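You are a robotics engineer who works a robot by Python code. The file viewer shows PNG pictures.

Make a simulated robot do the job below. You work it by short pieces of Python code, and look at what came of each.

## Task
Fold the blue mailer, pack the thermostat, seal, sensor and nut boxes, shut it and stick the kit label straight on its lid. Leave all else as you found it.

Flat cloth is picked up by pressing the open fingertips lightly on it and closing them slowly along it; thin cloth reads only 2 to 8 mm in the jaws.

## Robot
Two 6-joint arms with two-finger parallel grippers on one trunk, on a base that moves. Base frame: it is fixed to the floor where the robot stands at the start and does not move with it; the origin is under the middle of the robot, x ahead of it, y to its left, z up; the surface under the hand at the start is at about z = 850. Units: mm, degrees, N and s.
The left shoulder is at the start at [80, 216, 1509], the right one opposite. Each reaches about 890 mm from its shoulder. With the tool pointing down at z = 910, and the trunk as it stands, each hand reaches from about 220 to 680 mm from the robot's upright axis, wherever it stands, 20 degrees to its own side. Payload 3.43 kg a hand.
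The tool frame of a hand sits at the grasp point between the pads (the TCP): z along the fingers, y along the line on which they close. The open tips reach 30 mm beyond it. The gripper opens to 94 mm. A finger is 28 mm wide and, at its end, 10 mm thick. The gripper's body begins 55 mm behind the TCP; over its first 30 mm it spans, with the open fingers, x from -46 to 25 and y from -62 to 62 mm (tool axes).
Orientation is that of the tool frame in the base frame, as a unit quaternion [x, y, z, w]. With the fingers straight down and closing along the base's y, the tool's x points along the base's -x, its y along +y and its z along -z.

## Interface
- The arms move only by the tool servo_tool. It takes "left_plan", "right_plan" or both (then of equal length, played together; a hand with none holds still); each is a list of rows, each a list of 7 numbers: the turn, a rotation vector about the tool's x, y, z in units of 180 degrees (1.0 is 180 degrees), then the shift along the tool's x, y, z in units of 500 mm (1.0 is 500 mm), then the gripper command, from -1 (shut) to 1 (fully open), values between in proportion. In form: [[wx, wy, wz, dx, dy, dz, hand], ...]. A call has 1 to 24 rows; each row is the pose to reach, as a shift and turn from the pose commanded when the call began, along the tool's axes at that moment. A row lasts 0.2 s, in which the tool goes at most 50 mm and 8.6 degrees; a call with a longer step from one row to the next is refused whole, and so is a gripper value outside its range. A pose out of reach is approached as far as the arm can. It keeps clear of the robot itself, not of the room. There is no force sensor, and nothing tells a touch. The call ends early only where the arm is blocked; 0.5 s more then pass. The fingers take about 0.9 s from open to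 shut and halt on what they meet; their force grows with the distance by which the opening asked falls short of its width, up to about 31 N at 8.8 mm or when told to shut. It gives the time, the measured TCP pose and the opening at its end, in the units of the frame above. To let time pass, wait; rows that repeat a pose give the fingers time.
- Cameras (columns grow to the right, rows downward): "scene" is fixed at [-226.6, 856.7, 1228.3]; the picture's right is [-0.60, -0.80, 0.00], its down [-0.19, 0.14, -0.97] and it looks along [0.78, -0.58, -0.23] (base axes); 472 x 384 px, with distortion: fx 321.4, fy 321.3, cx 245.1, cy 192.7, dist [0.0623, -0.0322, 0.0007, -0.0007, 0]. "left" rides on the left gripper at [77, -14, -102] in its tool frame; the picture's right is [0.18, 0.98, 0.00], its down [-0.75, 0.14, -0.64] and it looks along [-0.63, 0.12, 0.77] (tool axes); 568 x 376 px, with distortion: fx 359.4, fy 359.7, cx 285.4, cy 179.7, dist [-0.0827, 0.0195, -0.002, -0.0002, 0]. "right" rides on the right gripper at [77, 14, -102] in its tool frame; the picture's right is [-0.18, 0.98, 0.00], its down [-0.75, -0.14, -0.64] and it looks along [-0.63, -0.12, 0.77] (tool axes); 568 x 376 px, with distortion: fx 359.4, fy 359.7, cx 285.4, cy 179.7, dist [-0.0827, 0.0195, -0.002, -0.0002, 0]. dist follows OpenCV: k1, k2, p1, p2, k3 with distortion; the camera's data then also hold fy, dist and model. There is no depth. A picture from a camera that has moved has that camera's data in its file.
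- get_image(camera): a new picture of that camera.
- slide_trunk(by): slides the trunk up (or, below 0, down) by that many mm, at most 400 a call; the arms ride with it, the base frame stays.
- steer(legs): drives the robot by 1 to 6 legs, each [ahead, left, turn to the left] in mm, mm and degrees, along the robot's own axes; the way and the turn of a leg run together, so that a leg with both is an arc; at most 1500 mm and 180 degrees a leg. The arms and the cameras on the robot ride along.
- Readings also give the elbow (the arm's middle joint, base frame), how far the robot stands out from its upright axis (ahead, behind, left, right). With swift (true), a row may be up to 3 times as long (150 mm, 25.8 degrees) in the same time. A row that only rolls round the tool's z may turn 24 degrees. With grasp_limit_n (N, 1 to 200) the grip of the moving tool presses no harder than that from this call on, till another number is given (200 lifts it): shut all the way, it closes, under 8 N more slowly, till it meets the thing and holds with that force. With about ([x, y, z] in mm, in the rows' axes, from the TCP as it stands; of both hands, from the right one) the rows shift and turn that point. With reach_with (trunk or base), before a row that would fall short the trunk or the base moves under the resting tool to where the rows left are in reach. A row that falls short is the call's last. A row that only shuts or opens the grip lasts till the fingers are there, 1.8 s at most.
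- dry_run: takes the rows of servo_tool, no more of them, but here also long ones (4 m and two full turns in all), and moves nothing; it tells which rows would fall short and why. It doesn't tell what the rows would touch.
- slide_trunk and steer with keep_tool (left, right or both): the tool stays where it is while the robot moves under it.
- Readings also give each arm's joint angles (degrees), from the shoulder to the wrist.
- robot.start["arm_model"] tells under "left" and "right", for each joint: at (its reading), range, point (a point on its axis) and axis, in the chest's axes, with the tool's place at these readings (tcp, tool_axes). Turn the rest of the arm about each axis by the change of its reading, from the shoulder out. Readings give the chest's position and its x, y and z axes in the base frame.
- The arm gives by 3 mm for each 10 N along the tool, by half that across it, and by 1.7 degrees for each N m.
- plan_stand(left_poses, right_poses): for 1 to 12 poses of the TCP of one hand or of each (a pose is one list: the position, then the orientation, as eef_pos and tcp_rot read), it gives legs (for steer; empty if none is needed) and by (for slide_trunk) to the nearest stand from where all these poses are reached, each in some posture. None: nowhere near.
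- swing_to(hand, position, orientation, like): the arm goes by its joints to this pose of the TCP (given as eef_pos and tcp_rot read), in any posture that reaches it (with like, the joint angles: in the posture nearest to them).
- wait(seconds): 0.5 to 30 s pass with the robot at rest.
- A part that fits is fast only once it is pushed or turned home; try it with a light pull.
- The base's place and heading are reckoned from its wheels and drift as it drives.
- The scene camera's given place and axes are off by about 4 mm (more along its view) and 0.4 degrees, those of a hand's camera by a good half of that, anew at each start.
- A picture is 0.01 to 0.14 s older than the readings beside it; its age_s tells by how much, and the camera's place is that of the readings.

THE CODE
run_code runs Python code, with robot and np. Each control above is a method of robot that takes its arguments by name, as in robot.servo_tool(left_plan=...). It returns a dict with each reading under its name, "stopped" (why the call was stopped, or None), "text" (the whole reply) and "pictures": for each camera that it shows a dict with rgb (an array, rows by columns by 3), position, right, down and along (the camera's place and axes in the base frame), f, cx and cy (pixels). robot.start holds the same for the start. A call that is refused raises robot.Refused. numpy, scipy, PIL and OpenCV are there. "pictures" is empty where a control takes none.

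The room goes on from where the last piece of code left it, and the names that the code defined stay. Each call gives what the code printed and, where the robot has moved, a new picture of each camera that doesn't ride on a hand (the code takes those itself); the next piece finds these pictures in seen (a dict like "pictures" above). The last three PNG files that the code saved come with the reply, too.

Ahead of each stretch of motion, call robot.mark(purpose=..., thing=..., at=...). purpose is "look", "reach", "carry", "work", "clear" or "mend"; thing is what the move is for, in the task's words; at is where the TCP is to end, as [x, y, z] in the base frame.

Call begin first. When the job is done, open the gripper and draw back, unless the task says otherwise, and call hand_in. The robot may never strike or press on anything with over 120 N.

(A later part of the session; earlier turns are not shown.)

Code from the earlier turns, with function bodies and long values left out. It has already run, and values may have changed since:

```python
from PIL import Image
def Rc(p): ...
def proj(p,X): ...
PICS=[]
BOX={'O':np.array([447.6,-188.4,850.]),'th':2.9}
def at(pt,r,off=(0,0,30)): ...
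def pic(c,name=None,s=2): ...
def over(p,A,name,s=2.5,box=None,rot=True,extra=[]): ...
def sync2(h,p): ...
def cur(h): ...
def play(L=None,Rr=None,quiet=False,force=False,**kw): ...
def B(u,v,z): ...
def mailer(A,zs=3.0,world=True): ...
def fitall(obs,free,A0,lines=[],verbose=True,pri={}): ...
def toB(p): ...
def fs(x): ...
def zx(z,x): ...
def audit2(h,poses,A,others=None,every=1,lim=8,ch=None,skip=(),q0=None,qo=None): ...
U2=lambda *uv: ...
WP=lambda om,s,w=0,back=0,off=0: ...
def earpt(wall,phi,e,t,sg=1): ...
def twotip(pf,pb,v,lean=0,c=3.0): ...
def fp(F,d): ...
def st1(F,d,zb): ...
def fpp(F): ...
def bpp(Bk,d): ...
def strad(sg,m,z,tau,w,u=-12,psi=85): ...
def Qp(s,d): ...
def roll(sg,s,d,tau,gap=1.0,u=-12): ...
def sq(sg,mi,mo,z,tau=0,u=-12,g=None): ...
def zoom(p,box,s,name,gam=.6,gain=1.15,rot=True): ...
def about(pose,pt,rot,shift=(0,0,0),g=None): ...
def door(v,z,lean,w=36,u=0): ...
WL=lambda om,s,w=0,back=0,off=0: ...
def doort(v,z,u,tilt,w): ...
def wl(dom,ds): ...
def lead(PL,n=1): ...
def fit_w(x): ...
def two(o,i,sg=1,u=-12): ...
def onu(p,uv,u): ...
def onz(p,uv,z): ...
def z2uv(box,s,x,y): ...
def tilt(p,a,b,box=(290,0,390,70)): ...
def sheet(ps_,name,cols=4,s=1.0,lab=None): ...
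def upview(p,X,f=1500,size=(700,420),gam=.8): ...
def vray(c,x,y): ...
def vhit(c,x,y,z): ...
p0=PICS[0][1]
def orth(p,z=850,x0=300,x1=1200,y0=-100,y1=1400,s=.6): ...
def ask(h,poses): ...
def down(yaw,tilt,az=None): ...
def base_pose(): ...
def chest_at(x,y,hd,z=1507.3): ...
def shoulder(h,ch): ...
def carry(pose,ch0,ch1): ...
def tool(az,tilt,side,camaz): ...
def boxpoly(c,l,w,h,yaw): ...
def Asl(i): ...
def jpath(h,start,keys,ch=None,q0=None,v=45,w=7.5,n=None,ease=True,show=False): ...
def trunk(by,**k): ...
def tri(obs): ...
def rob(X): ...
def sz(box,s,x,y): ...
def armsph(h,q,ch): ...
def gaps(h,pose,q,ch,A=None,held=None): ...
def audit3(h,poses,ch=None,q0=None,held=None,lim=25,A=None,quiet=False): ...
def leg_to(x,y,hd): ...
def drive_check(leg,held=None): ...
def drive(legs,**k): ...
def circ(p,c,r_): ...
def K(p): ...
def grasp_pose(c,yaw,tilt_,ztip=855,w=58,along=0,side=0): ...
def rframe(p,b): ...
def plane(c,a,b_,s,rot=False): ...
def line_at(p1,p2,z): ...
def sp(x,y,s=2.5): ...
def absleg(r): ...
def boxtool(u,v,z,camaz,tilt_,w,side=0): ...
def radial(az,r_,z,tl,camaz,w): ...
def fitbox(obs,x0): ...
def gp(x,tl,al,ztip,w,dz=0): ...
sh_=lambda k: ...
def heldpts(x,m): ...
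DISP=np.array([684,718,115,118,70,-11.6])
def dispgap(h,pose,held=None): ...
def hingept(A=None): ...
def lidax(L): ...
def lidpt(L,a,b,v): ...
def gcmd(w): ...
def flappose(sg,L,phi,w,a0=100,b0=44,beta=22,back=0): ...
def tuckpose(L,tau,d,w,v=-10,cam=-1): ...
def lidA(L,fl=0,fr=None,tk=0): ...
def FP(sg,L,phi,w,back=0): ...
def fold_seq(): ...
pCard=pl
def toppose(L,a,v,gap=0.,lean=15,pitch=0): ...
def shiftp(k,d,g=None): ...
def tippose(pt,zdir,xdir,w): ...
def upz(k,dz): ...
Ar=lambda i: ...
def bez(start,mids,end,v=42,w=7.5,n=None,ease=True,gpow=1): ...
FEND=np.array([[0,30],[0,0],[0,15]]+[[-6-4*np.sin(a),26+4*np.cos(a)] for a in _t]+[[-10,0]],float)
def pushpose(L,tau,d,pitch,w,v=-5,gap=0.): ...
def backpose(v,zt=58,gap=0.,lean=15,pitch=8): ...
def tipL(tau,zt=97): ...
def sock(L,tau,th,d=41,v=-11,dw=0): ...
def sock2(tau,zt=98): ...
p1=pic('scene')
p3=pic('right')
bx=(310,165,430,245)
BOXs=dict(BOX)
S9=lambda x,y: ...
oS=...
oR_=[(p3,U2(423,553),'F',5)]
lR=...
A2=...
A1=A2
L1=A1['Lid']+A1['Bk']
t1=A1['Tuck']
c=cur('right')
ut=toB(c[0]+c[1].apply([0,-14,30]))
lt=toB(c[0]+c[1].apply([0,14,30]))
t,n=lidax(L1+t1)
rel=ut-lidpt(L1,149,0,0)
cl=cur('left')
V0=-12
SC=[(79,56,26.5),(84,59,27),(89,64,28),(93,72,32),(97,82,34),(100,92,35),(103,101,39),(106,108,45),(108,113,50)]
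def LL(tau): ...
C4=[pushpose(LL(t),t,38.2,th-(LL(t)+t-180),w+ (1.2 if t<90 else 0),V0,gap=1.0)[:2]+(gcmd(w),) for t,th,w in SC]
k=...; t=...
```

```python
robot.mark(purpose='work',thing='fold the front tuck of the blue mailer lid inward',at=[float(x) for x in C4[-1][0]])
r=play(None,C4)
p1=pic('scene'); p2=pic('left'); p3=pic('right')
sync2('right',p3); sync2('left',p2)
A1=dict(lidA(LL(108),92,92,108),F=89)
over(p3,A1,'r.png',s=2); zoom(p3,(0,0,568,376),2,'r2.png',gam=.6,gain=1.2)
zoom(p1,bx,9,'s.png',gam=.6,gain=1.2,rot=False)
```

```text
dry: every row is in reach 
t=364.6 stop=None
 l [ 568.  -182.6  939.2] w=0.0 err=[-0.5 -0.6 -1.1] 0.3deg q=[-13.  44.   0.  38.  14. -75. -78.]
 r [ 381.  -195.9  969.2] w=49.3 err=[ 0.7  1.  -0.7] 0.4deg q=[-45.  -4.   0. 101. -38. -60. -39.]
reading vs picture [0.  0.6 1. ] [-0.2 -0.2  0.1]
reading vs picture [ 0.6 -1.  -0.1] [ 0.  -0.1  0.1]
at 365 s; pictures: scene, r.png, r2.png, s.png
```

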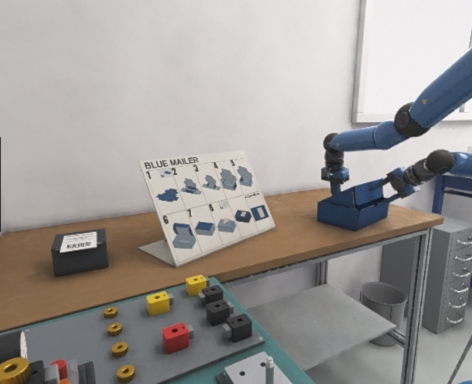

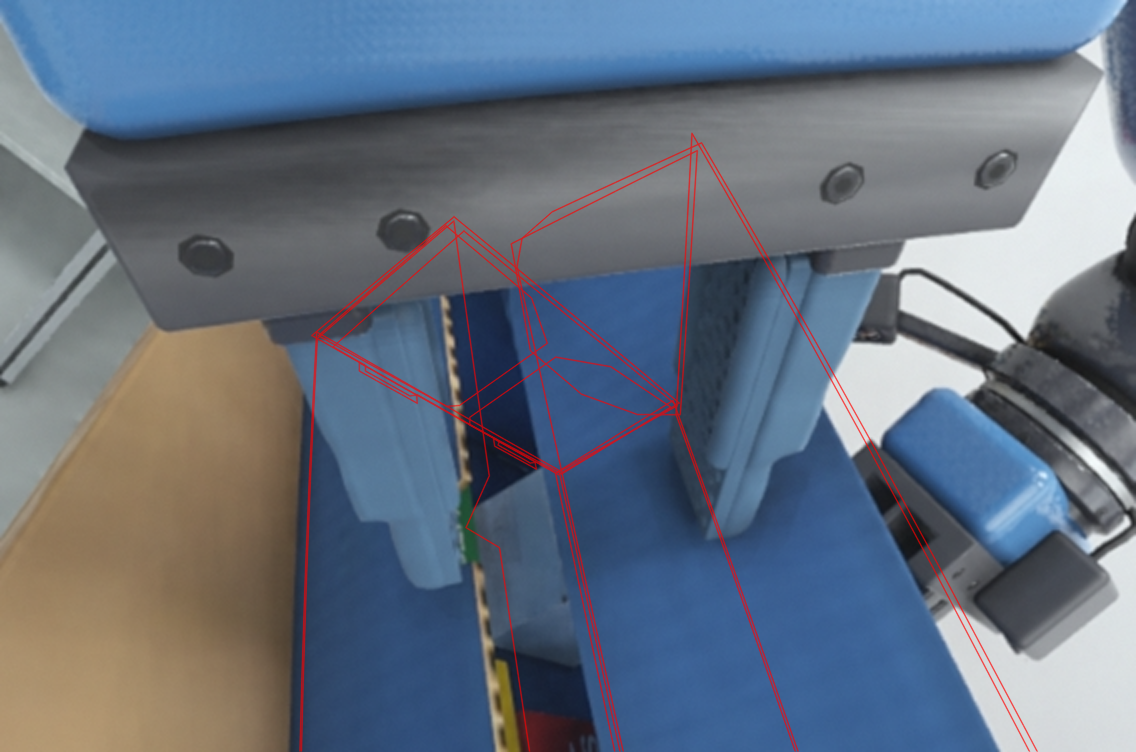

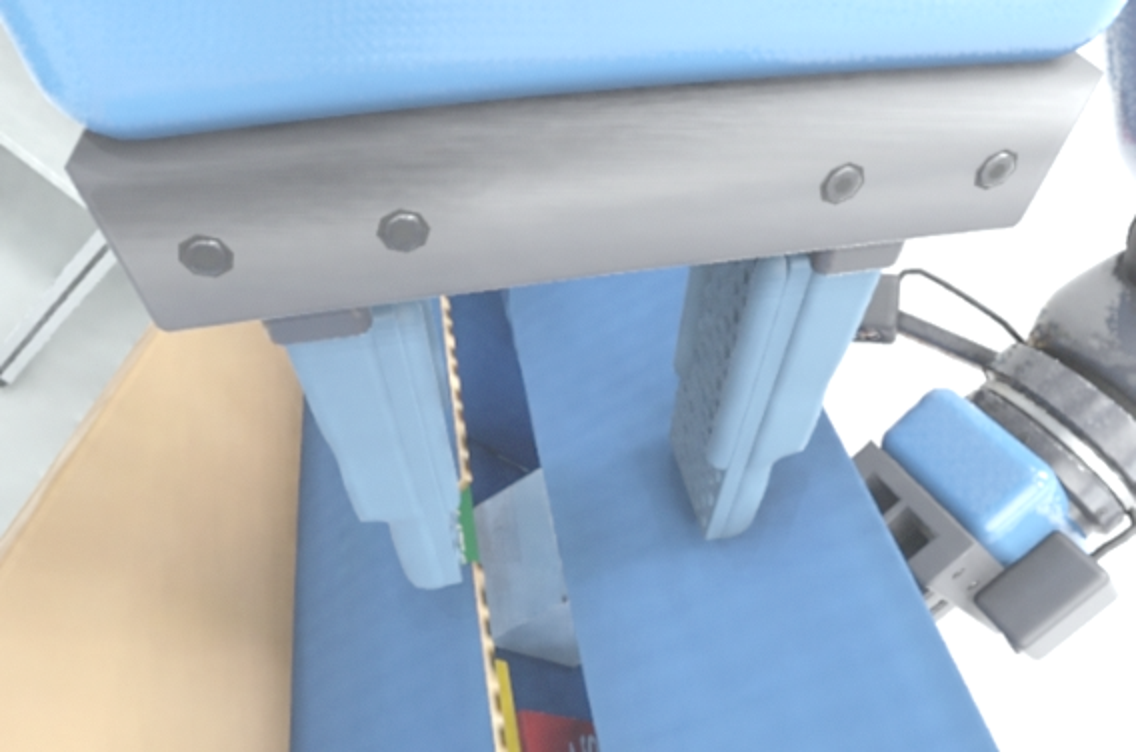

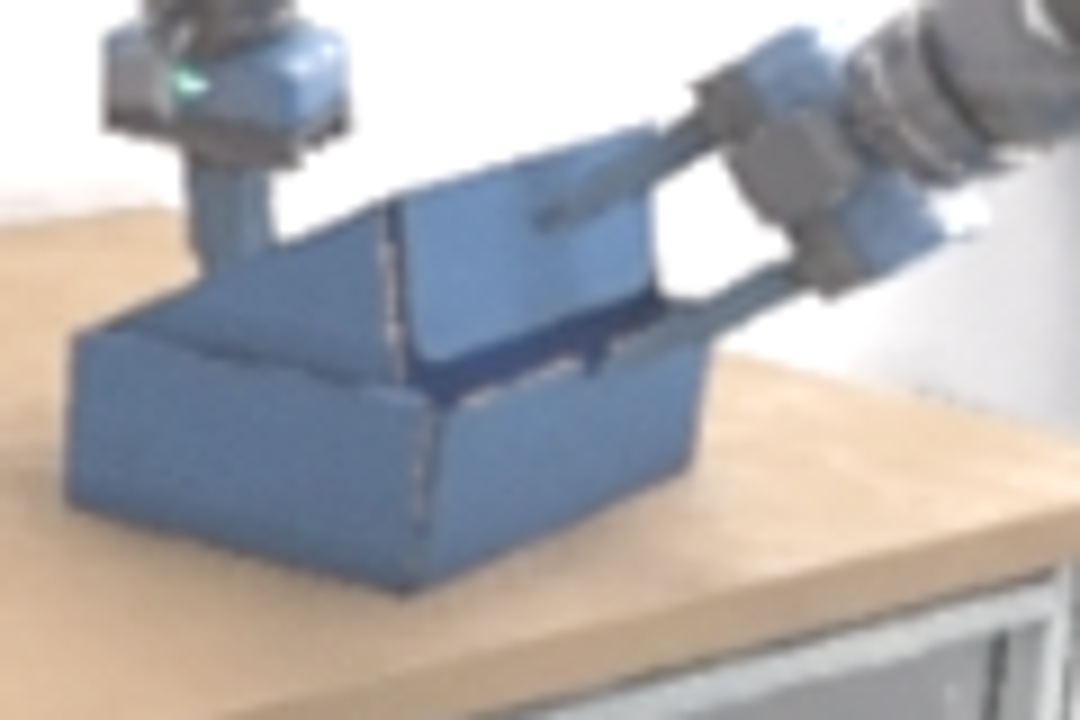

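```python
BOXs=dict(BOX)
oS=[(p1,S9(72,332),'oL',2),(p1,S9(64,500),'oL',1),(p1,S9(405,596),'F',1),(p1,S9(397,194),'Lid',2),(p1,S9(652,124),'Lid',3),(p1,S9(692,463),'F',0)]
oR_=[(p3,U2(476,564),'F',5),(p3,U2(466,484),'F',3)]
lR=[(p3,U2(303,400),'F',0,1),(p3,U2(291,748),'F',0,1),(p3,U2(522,370),'Tuck',4,5),(p3,U2(597,748),'Tuck',4,5),(p3,U2(825,412),'Lid',2,3),(p3,U2(992,748),'Lid',2,3),(p3,U2(500,748),'F',5,6),(p3,U2(444,300),'F',2,3)]
for nm,o,l,fr in (('right',oR_,lR,['F']),('both',oS+oR_,lR,['F'])):
    BOX.update(BOXs); print(nm); A2=fitall(o,['x','y','th','Lid','Tuck']+fr,A1,l,pri={'y':10,'th':5,'F':3}); print('L',A2['Lid']+A2['Bk'])
A1=A2; L1=A1['Lid']+A1['Bk']; t1=A1['Tuck']
over(p3,A1,'r.png',s=2); over(p2,A1,'l.png',s=2)
c=cur('right'); ut=toB(c[0]+c[1].apply([0,-25,30])); lt=toB(c[0]+c[1].apply([0,35,30])); t,n=lidax(L1+t1); rel=ut-lidpt(L1,149,0,0); ed=lidpt(L1,149,0,0)+68*t
print('upper tip',np.round(ut),'d',rel@t,'gap',-rel@n-1.5,'lower',np.round(lt),'edge',np.round(ed,1),'radius',np.linalg.norm(ed-hingept()),'wall top',np.round(mailer(A1,world=False,zs=1.5)['F'][2],1),hingept())
```

```text
right
{'x': 480.1, 'y': -181.1, 'th': 5.9, 'Lid': 57.7, 'Tuck': 110.6, 'F': 85.0} res [ 0.   0.6 -0.2 -0.7 -0.3  0.4 -0.5  0.4 -0.7  0.6 -0.  -0. ]
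L 148.98112993743737
both
{'x': 480.5, 'y': -180.9, 'th': 5.9, 'Lid': 57.7, 'Tuck': 110.2, 'F': 84.8} res [ 1.4 -0.1  1.3  0.6  1.2  0.1  0.7  0.6  1.5  0.5 -0.3  1.4 -0.   0.9 -0.2 -0.5 -0.8 -0.1 -0.5  0.4 -0.6  0.7  0.   0.1]
L 148.97861421376982
upper tip [-62.  -5. 120.] d 33.690385962600814 gap 0.6528078585194712 lower [-98.  -5.  73.] edge [-65.9   0.   86. ] radius 140.87020192757004 wall top [-83.1 114.5  75.4] [74.6  0.  76. ]
at 365 s; pictures: r.png, l.png
```

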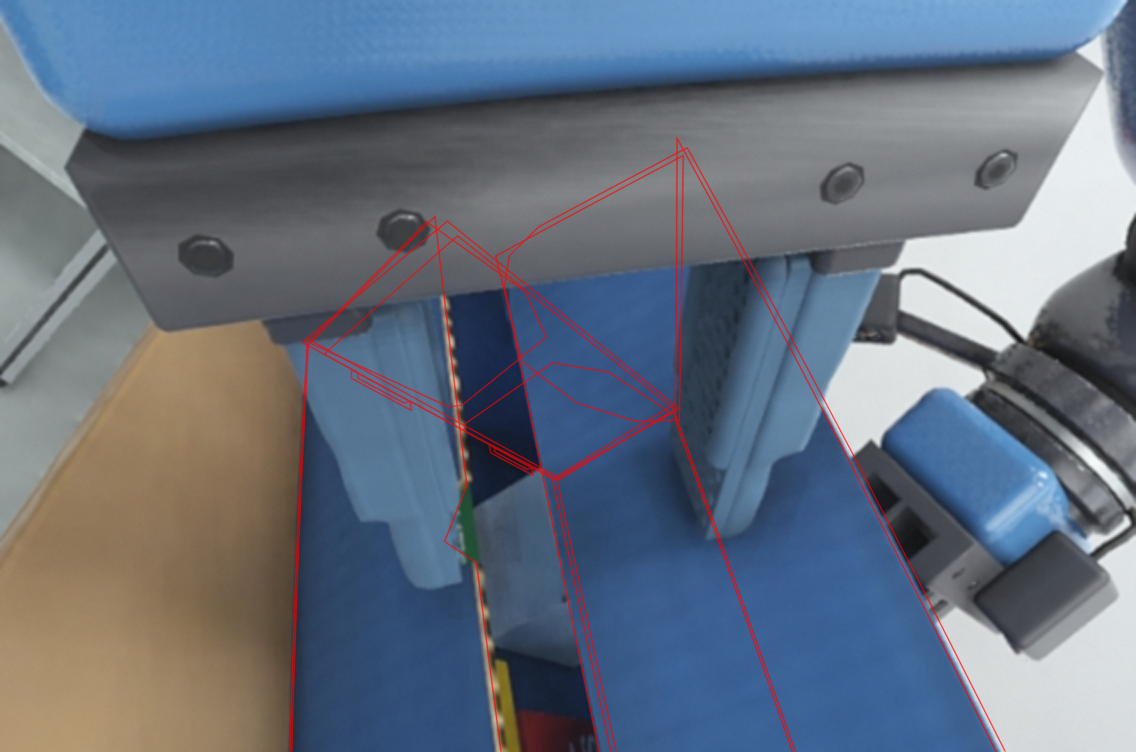

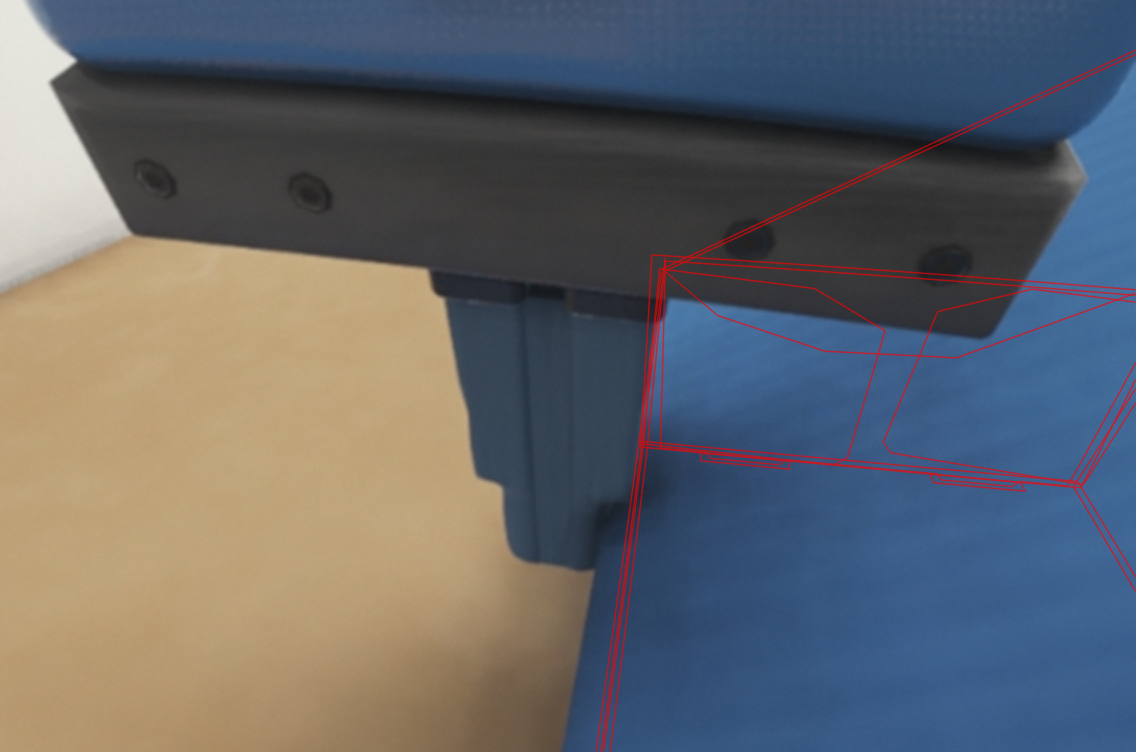

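```python
V0=float(ut[1]); SC=[(150,110),(152.5,109),(155.5,106),(158.5,103),(161,101),(163,99.5),(164,99)]
k=pushpose(L1,t1,33.7,38.5,49.3,V0,gap=.65); print(np.round(toB(cur('right')[0]),1),np.round(toB(k[0]),1),np.round((cur('right')[1]*k[1].inv()).as_rotvec(degrees=True),1))
off=cur('right')[0]-k[0]; ro=cur('right')[1]
C5=[]
for L,t in SC:
    k=pushpose(L,t,33.7,38.5,49.3,V0,gap=.65); C5.append((k[0]+off,ro,gcmd(50)))
    print(L,t,'edge',np.round(lidpt(L,149,0,0)+68*lidax(L+t)[0]),'tip',np.round(toB(C5[-1][0]+ro.apply([0,-25,30]))))
Q=audit2('right',C5,lambda i: dict(lidA(SC[i][0],92,92,SC[i][1]),F=85),cur('left'),q0=np.array([-45,-4,0,101,-38,-60,-39.]),lim=10,skip=('f--Tuck',))
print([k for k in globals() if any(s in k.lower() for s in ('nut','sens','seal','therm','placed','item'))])
```

```text
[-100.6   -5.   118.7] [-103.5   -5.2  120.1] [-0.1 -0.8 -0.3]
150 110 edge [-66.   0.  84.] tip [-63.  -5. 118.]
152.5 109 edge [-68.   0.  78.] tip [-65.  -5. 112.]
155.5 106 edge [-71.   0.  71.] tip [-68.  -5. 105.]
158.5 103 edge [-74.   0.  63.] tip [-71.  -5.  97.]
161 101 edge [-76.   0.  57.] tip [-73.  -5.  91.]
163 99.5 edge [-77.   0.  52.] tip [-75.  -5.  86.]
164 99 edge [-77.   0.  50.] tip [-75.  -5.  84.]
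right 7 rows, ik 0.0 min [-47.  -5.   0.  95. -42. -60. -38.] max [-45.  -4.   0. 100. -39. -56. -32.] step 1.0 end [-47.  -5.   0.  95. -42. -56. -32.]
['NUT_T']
at 365 s; pictures: none, as the robot has not moved
```

```python
robot.mark(purpose='work',thing='tuck the lid of the blue mailer in behind the front wall',at=[float(x) for x in C5[-1][0]])
r=play(None,C5)
p1=pic('scene'); p2=pic('left'); p3=pic('right')
sync2('right',p3); sync2('left',p2)
A1=dict(lidA(164,92,92,99),F=85)
over(p3,A1,'r.png',s=2); zoom(p3,(0,0,568,376),2,'r2.png',gam=.6,gain=1.2)
zoom(p1,bx,9,'s.png',gam=.6,gain=1.2,rot=False)
```

```text
dry: every row is in reach 
t=366.4 stop=None
 l [ 568.  -182.6  939.2] w=0.0 err=[ 0.3 -0.5 -0.1] 0.2deg q=[-13.  44.   0.  38.  14. -75. -78.]
 r [ 368.  -198.5  931.7] w=49.2 err=[ 0.8 -0.9 -0.6] 0.2deg q=[-46.  -5.   0.  95. -42. -56. -33.]
reading vs picture [-1.4 -0.2  0.3] [-0.  -0.2  0. ]
reading vs picture [ 0.6 -1.  -0.1] [0.2 0.  0.1]
at 366 s; pictures: scene, r.png, r2.png, s.png
```

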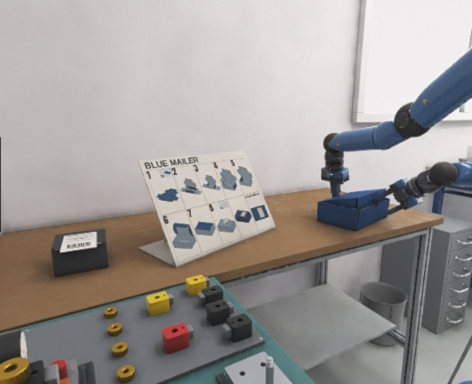

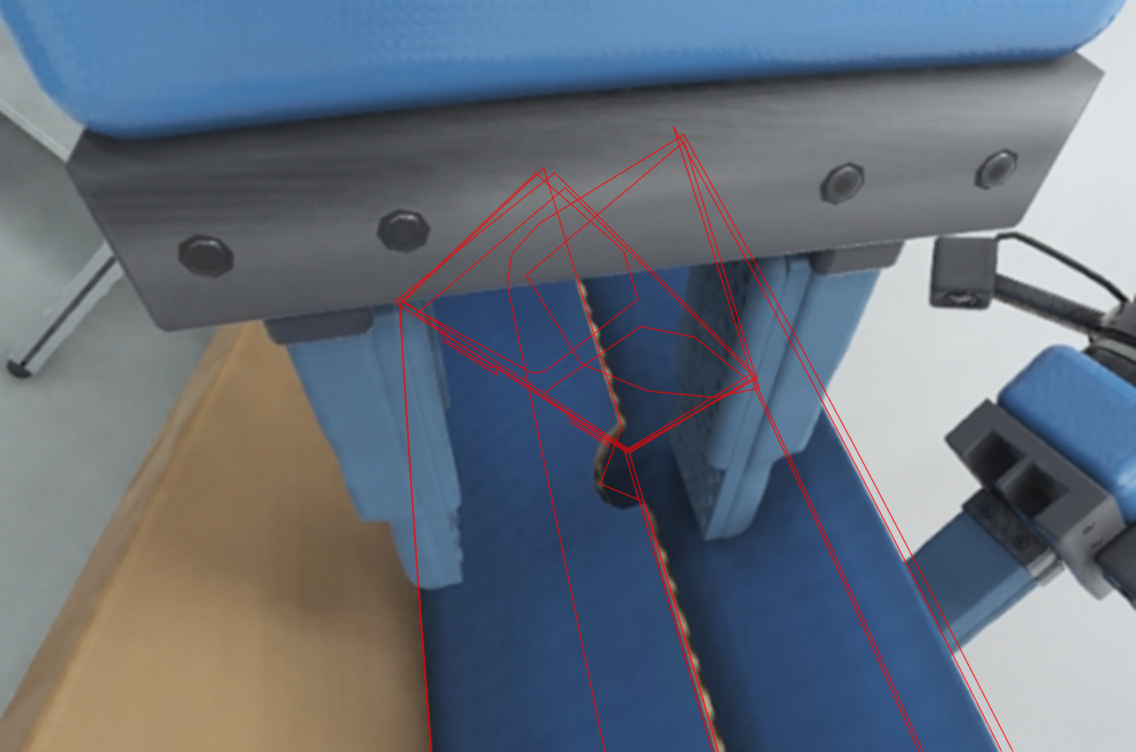

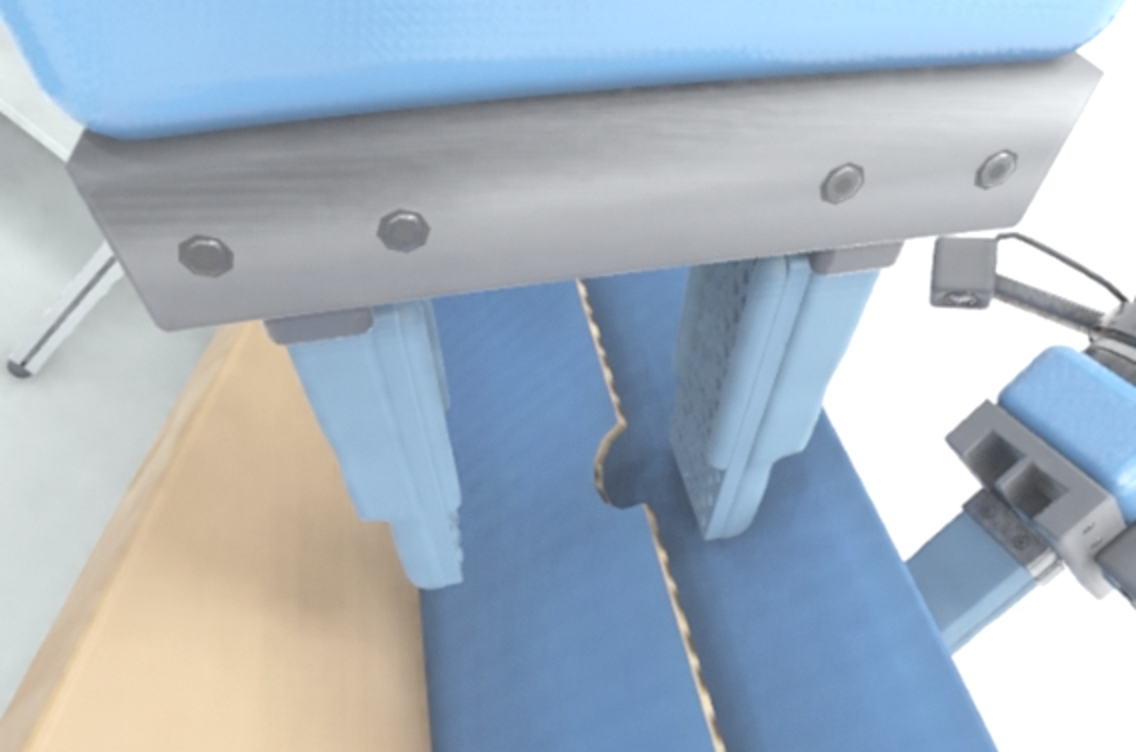

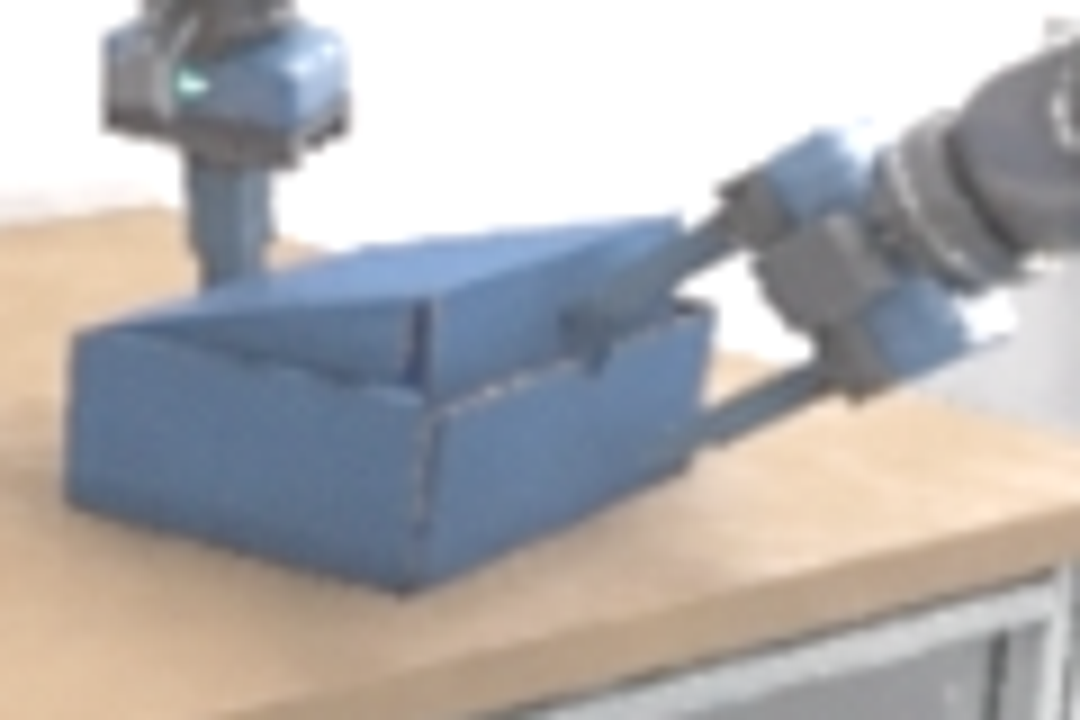

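```python
def presspose(L,a,pitch,v=-5,gap=0.):
    """shut right fingers on the lid's outside, camera to the right"""
    e,n=lidax(L); p_=np.radians(pitch); rb=zx((np.cos(p_),0,-np.sin(p_)),(0,-1,0))
    pts=rb.apply([[0,sg*y,z-30] for y,z in FEND if z>20 for sg in (1,-1)]); cpt=pts[np.argmax(pts@n)]
    return at(lidpt(L,a,-1.5-gap,v)-cpt,rb,(0,0,30))+(-1.,)
c=cur('right'); K0=presspose(161,134,58,gap=3)
M1=bez(c,[(-118,-5,85),(-112,-5,160),(-70,-5,158)],K0,v=36,ease=False,gpow=.8)
M2=[presspose(L,134,58) for L in (164,168,171,173)]
PR=lead(M1)+M2
Q=audit2('right',PR,lambda i: dict(lidA(162 if i<len(M1) else (164,168,171,173)[i-len(M1)],92,92,97),F=85),cur('left'),q0=np.array([-46,-5,0,95,-42,-56,-33.]),lim=10)
for k in PR: print(np.round(toB(k[0]+k[1].apply([0,0,30]))),round(k[2],2))
```

```text
r 4 [-58.  -5. 153.]  ['f+-Lid 6']
   r 5 [-61.  -5. 143.]  ['f+-Lid 1', 'f--Lid 7']
   r 6 [-64.  -5. 134.]  ['f+-Lid 1', 'f--Lid 7']
   r 7 [-66.  -5. 128.]  ['f+-Lid 1', 'f--Lid 6']
   r 8 [-66.  -5. 123.]  ['f+-Lid 1', 'f--Lid 6']
right 9 rows, ik 0.0 min [-47.  -6.   0.  97. -36. -82. -58.] max [-36.   9.   0. 110. -17. -64. -39.] step 7.0 end [-37.   8.   0.  97. -18. -78. -56.]
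[-104.   -6.   87.] -0.41
[-104.   -5.  115.] -0.62
[-91.  -5. 139.] -0.83
[-66.  -5. 144.] -1.0
[-42.  -5. 127.] -1.0
[-45.  -5. 118.] -1.0
[-48.  -5. 109.] -1.0
[-50.  -5. 102.] -1.0
[-50.  -5.  98.] -1.0
at 366 s; pictures: none, as the robot has not moved
```

```python
robot.mark(purpose='work',thing='shut the lid of the blue mailer',at=[float(x) for x in PR[-1][0]])
r=play(None,PR)
p1=pic('scene'); p2=pic('left'); p3=pic('right')
A1=dict(lidA(173,92,92,93),F=85)
over(p3,A1,'r.png',s=2); over(p2,A1,'l.png',s=2)
zoom(p1,bx,9,'s.png',gam=.6,gain=1.2,rot=False)
```

```text
dry: every row is in reach 
t=368.5 stop=None
 l [ 565.8 -182.2  937.6] w=0.0 err=[-1.9 -0.1 -1.7] 0.2deg q=[-13.  43.   0.  38.  14. -75. -78.]
 r [ 417.9 -192.6  973.6] w=0.0 err=[2.9 0.1 0.6] 0.7deg q=[-36.   8.   0.  97. -17. -78. -56.]
at 369 s; pictures: scene, r.png, l.png, s.png
```

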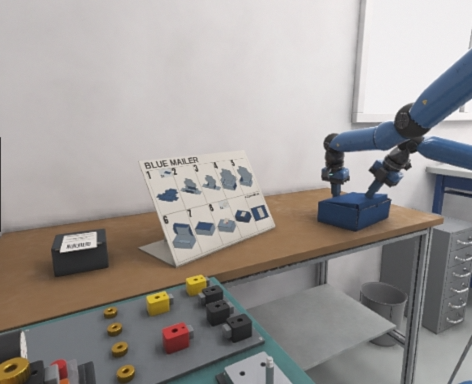

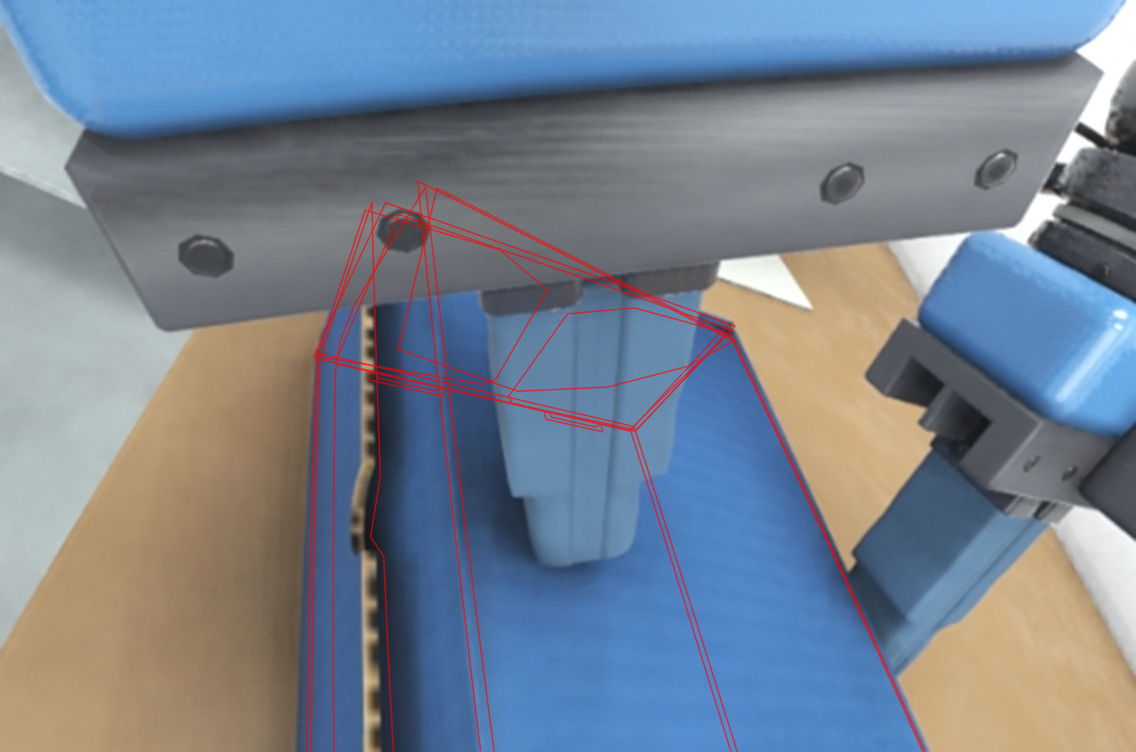

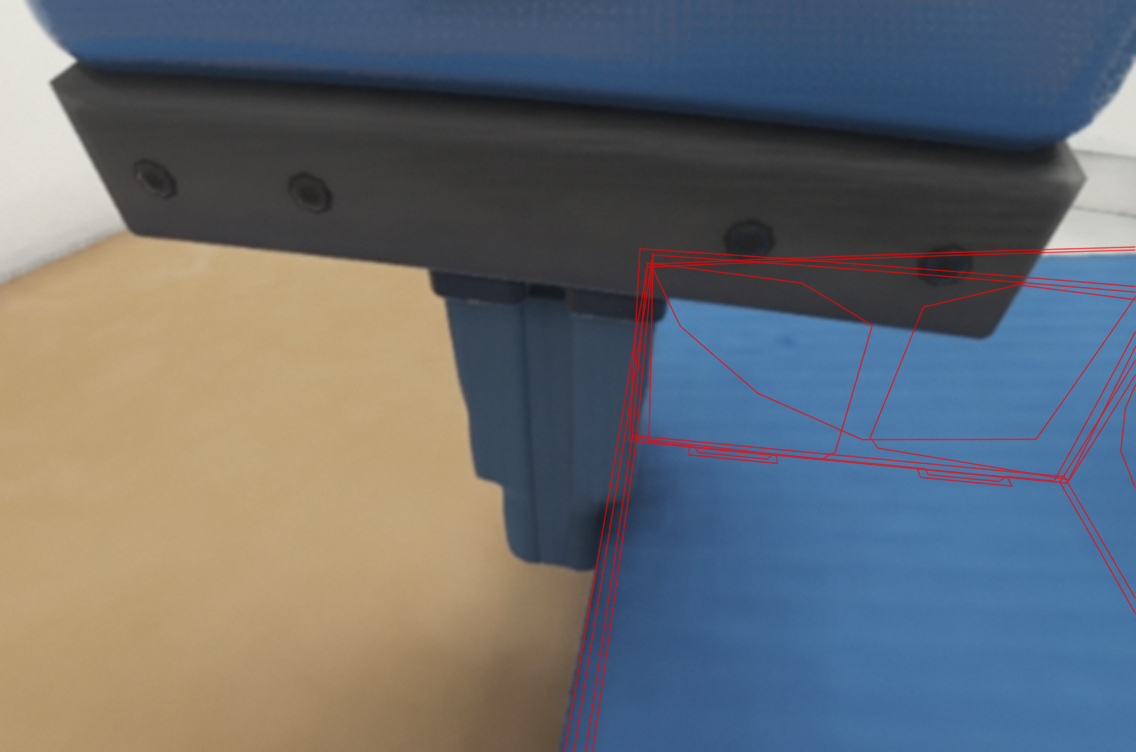

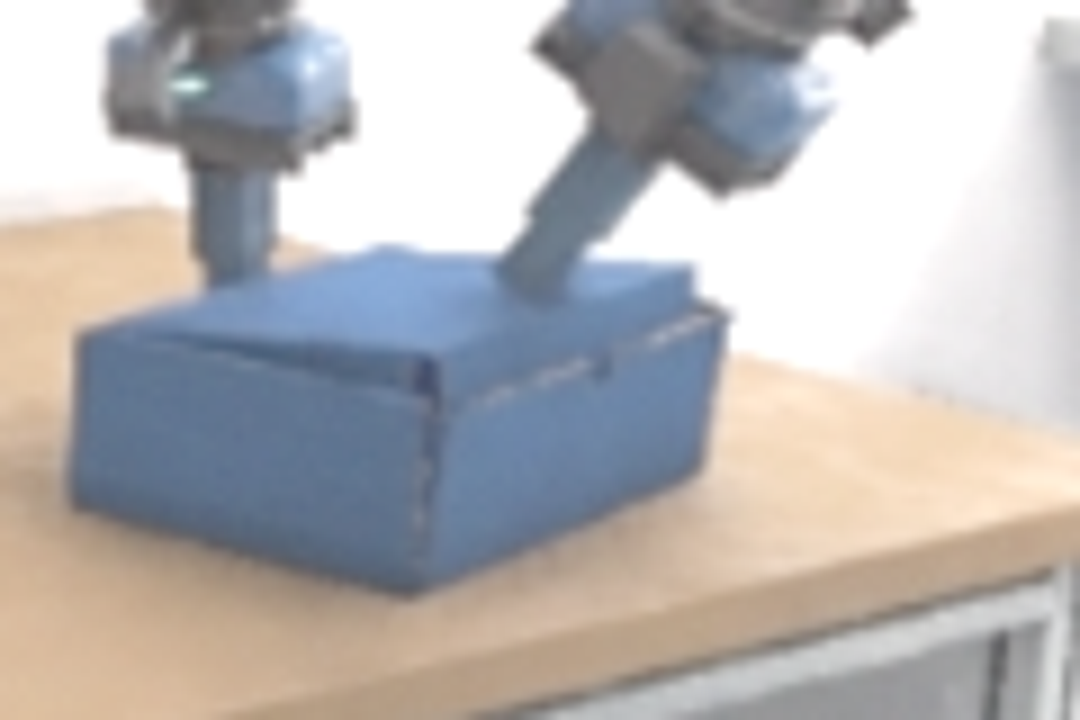

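```python
sync2('right',p3); sync2('left',p2)
c=cur('right'); k=presspose(172.6,134,58); off=c[0]-k[0]; print(np.round(off,1)); off[2]=0
PR=[(presspose(L,134,58)[0]+off,c[1],-1.) for L in (175.5,178.5,180.5,181.3)]
robot.mark(purpose='work',thing='press the lid of the blue mailer home',at=[float(x) for x in PR[-1][0]])
r=play(None,PR)
p1=pic('scene'); p2=pic('left'); p3=pic('right')
A1=dict(lidA(180,92,92,90),F=85)
over(p3,A1,'r.png',s=2); zoom(p2,(0,0,568,376),2,'l.png',gam=.9,gain=1.1)
zoom(p1,bx,9,'s.png',gam=.6,gain=1.2,rot=False)
```

```text
reading vs picture [-0.1  0.8 -0.3] [ 0.1 -0.2  0. ]
reading vs picture [ 2.  -1.  -0.6] [-0.1 -0.2 -0. ]
[ 2.8 -0.3 -0.1]
dry: every row is in reach 
t=369.6 stop=None
 l [ 565.5 -182.5  939.2] w=0.0 err=[ 0.7 -0.8  1.3] 0.2deg q=[-13.  43.   0.  38.  14. -75. -78.]
 r [ 414.9 -192.5  953.8] w=0.0 err=[-1.1  0.7  0.1] 0.4deg q=[-36.   7.   0.  94. -18. -75. -55.]
at 370 s; pictures: scene, r.png, l.png, s.png
```

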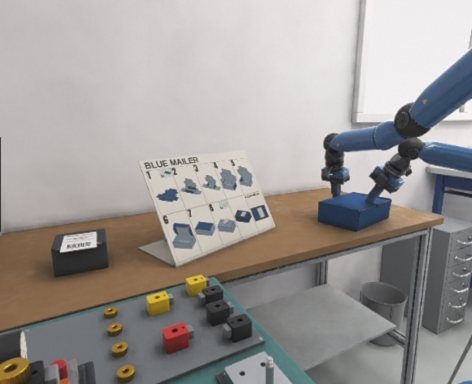

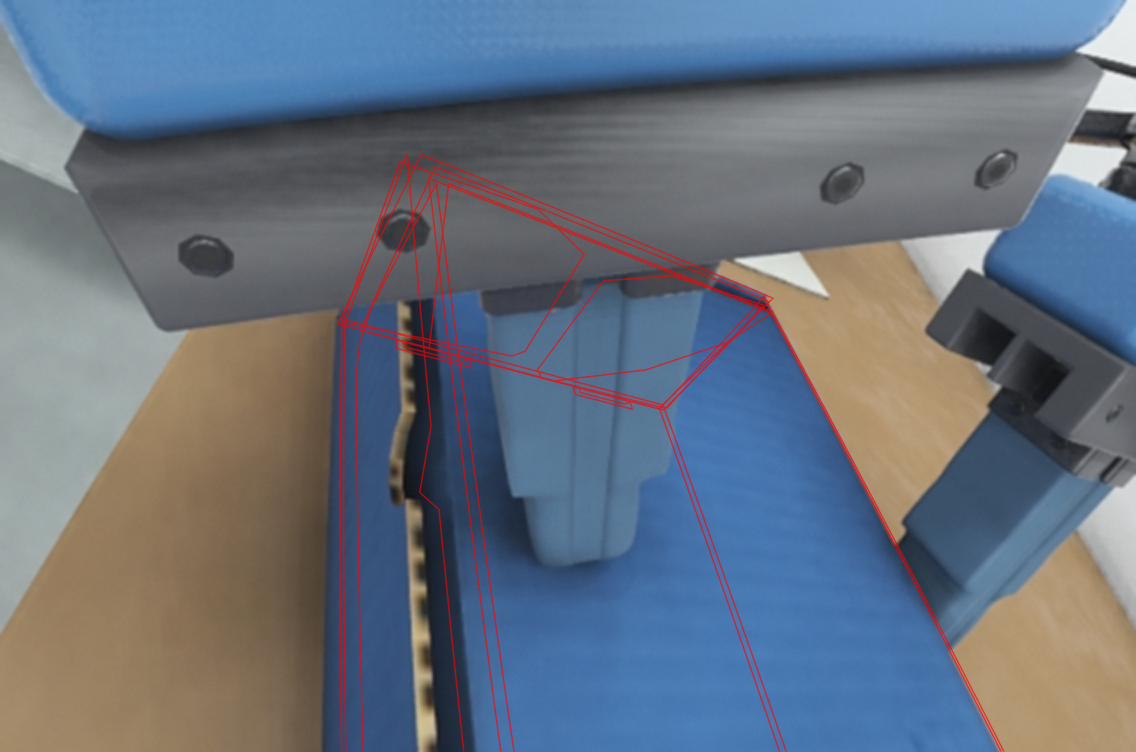

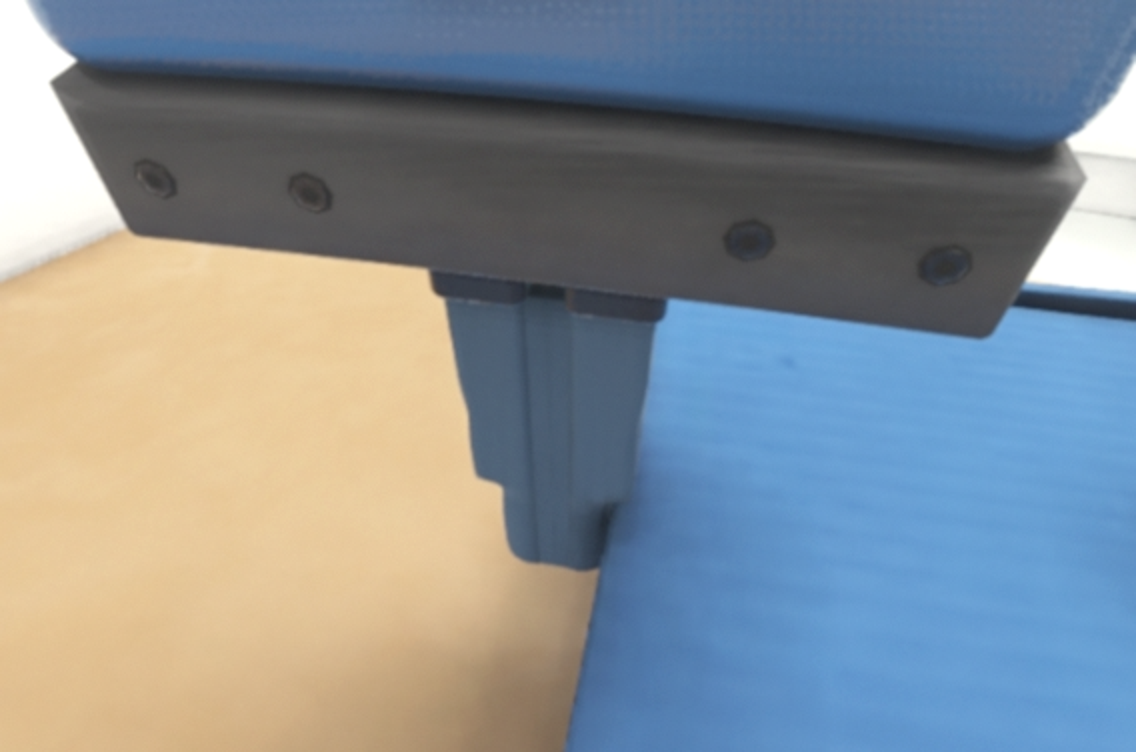

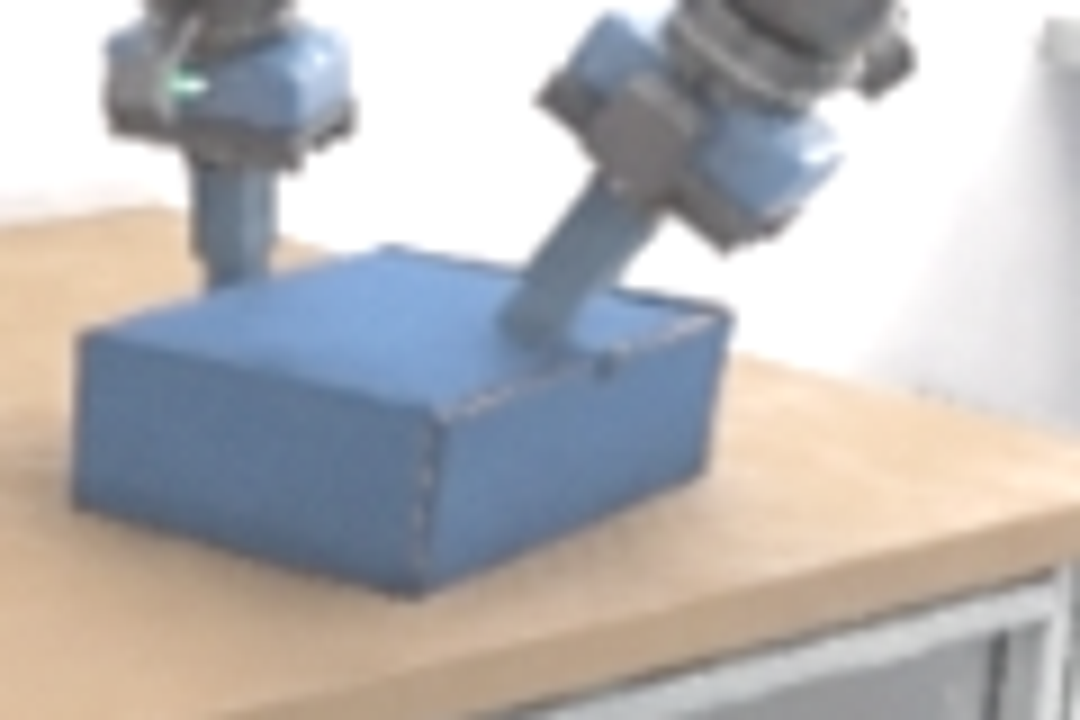

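```python
BOXs=dict(BOX)
oS=[(p1,S9(77,332),'oL',2),(p1,S9(72,502),'oL',1),(p1,S9(412,598),'F',1),(p1,S9(706,470),'F',0),(p1,S9(735,318),'F',6),(p1,S9(440,424),'F',2)]
oR_=[(p3,U2(412,503),'F',5),(p3,U2(408,412),'F',3)]
lR=[(p3,U2(335,325),'F',0,1),(p3,U2(323,748),'F',0,1),(p3,U2(437,400),'Lid',2,3),(p3,U2(478,748),'Lid',2,3),(p3,U2(427,748),'F',5,6),(p3,U2(404,305),'F',2,3),(p3,U2(800,365),'Lid',0,1),(p3,U2(998,748),'Lid',0,1)]
for nm,o,l,fr in (('scene',oS,[],['F']),('right',oR_,lR,['F','Lid']),('both',oS+oR_,lR,['F','Lid'])):
    BOX.update(BOXs); print(nm); A2=fitall(o,['x','y','th']+fr,A1,l,pri={'y':10,'th':5,'F':5}); print('L',A2['Lid']+A2['Bk'])
A1=A2
over(p3,A1,'r.png',s=2); zoom(p3,(250,0,450,240),4.5,'r2.png',gam=.6,gain=1.2)
```

```text
scene
{'x': 477.6, 'y': -179.3, 'th': 4.1, 'F': 83.8} res [ 0.8 -0.2  0.3  0.3 -0.5  0.1 -0.7  1.2  0.  -0.1  0.2 -0.9]
L 180.0
right
{'x': 476.2, 'y': -181.1, 'th': 5.2, 'F': 84.5, 'Lid': 88.2} res [-0.2  1.6  0.2 -2.2 -0.2 -1.2  1.6 -1.2  0.7 -1.1  2.4  3.1]
L 179.53344126133197
both
{'x': 476.3, 'y': -181.0, 'th': 5.2, 'F': 84.4, 'Lid': 88.3} res [ 1.6 -0.   1.2  0.5  1.   0.2 -0.6  1.   0.  -0.3  1.5 -0.9 -0.2  2.   0.1 -1.9 -0.7 -1.4  1.8 -1.2  0.6 -0.9  2.2  3.1]
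L 179.62748947642282
at 370 s; pictures: r.png, r2.png
```

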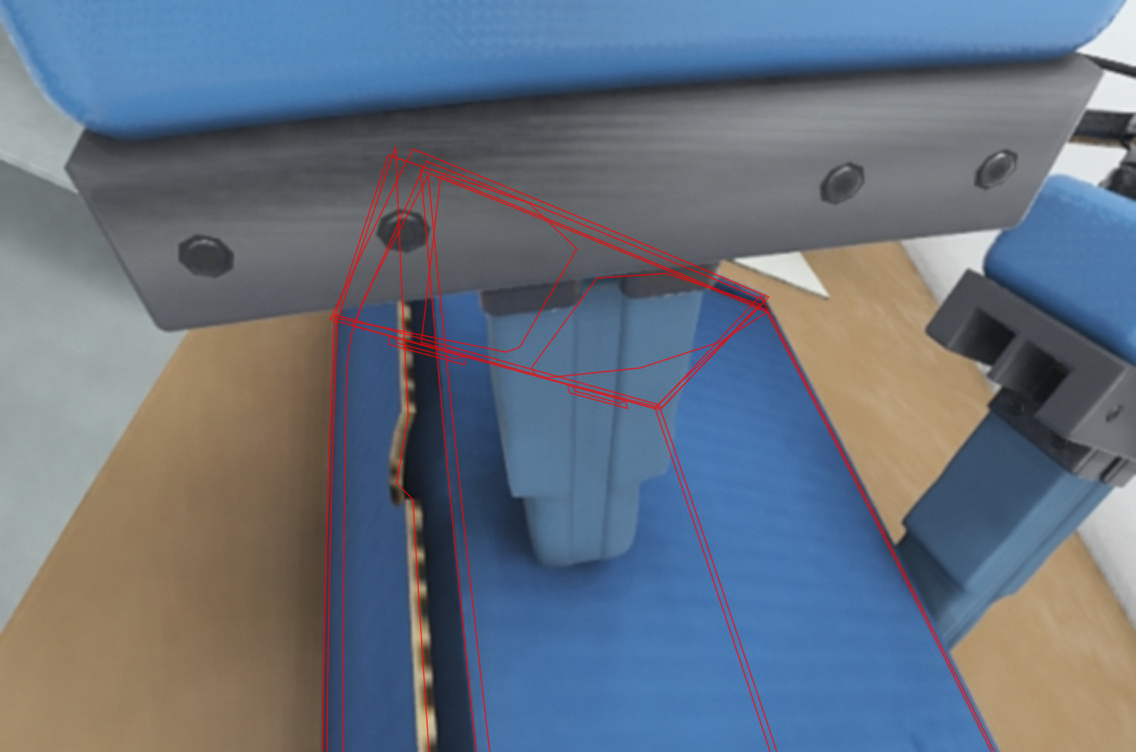

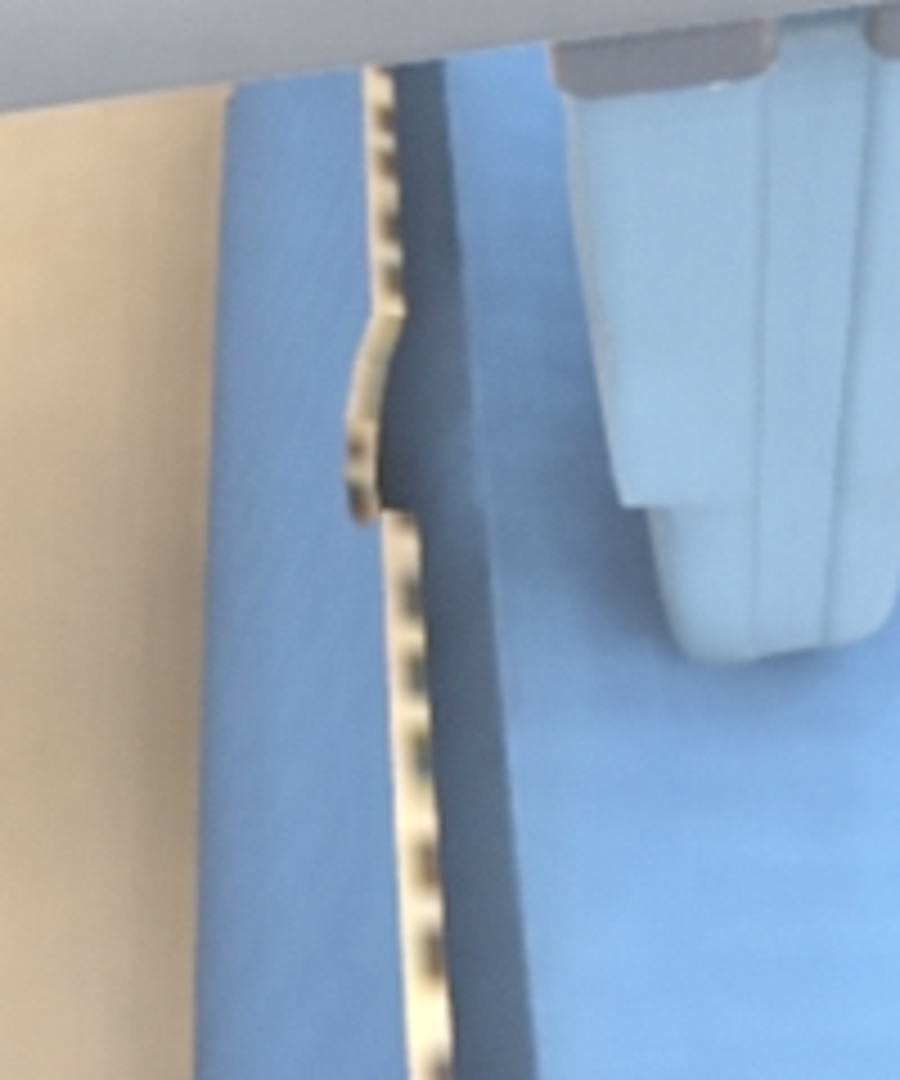

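```python
print(len(PICS),DISP, type(pCard), type(p0))
def sees(p,X):
    X=np.array(X,float); Xc=(X-p['position'])@Rc(p)
    if Xc[2]<30: return None
    uv=proj(p,X[None])[0]; H,W=p['rgb'].shape[:2]
    return (np.round(uv),round(float(np.linalg.norm(Xc)))) if 0<uv[0]<W and 0<uv[1]<H and Xc[0]**2+Xc[1]**2<1.6*Xc[2]**2 else None
for i,(c_,p) in enumerate(PICS):
    if c_!='scene':
        s_=sees(p,(640,728,922))
        if s_: print(i,c_,s_,np.round(p['position']))
zoom(p1,(40,220,120,285),13,'s.png',gam=.8,gain=1.05,rot=False)
Image.fromarray(pCard['rgb'][::-1,::-1]).resize((1420,940),Image.BICUBIC).save('c.png')
```

```text
284 [684.  718.  115.  118.   70.  -11.6] <class 'dict'> <class 'dict'>
0 left (array([418.,  80.]), 446) [ 285.  653. 1181.]
1 left (array([546., 128.]), 602) [ 273.  307. 1146.]
28 right (array([442.,  54.]), 1131) [ 558. -399.  962.]
30 right (array([262., 321.]), 1115) [ 498. -378.  939.]
32 right (array([263., 322.]), 1116) [ 499. -379.  940.]
34 right (array([263., 322.]), 1116) [ 499. -379.  940.]
36 right (array([263., 322.]), 1116) [ 499. -378.  940.]
62 right (array([275., 264.]), 1219) [ 265. -431.  943.]
70 right (array([328., 169.]), 1271) [ 504. -536.  948.]
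73 right (array([326., 184.]), 1213) [ 492. -476.  909.]
87 left (array([534., 250.]), 946) [ 367. -177.  967.]
200 left (array([414., 331.]), 866) [ 811.  -44. 1276.]
227 left (array([525., 151.]), 790) [ 318.   86. 1252.]
231 right (array([280., 280.]), 1239) [ 488. -475. 1175.]
233 right (array([279., 279.]), 1238) [ 487. -474. 1176.]
235 right (array([279., 280.]), 1238) [ 489. -475. 1175.]
237 right (array([310., 293.]), 1206) [ 482. -452. 1116.]
252 right (array([307., 322.]), 1120) [ 207. -285. 1122.]
253 right (array([308., 344.]), 1087) [ 265. -281. 1078.]
256 right (array([437., 358.]), 1072) [ 274. -280.  920.]
259 right (array([339., 327.]), 1100) [ 211. -282.  999.]
262 right (array([269., 366.]), 1088) [ 247. -283. 1007.]
265 right (array([269., 366.]), 1088) [ 246. -283. 1007.]
268 right (array([276., 364.]), 1084) [ 257. -281. 1019.]
271 right (array([344., 344.]), 1076) [ 273. -283.  962.]
274 right (array([281., 367.]), 1071) [ 298. -282. 1018.]
277 right (array([268., 374.]), 1074) [ 287. -284.  982.]
at 370 s; pictures: s.png, c.png
```

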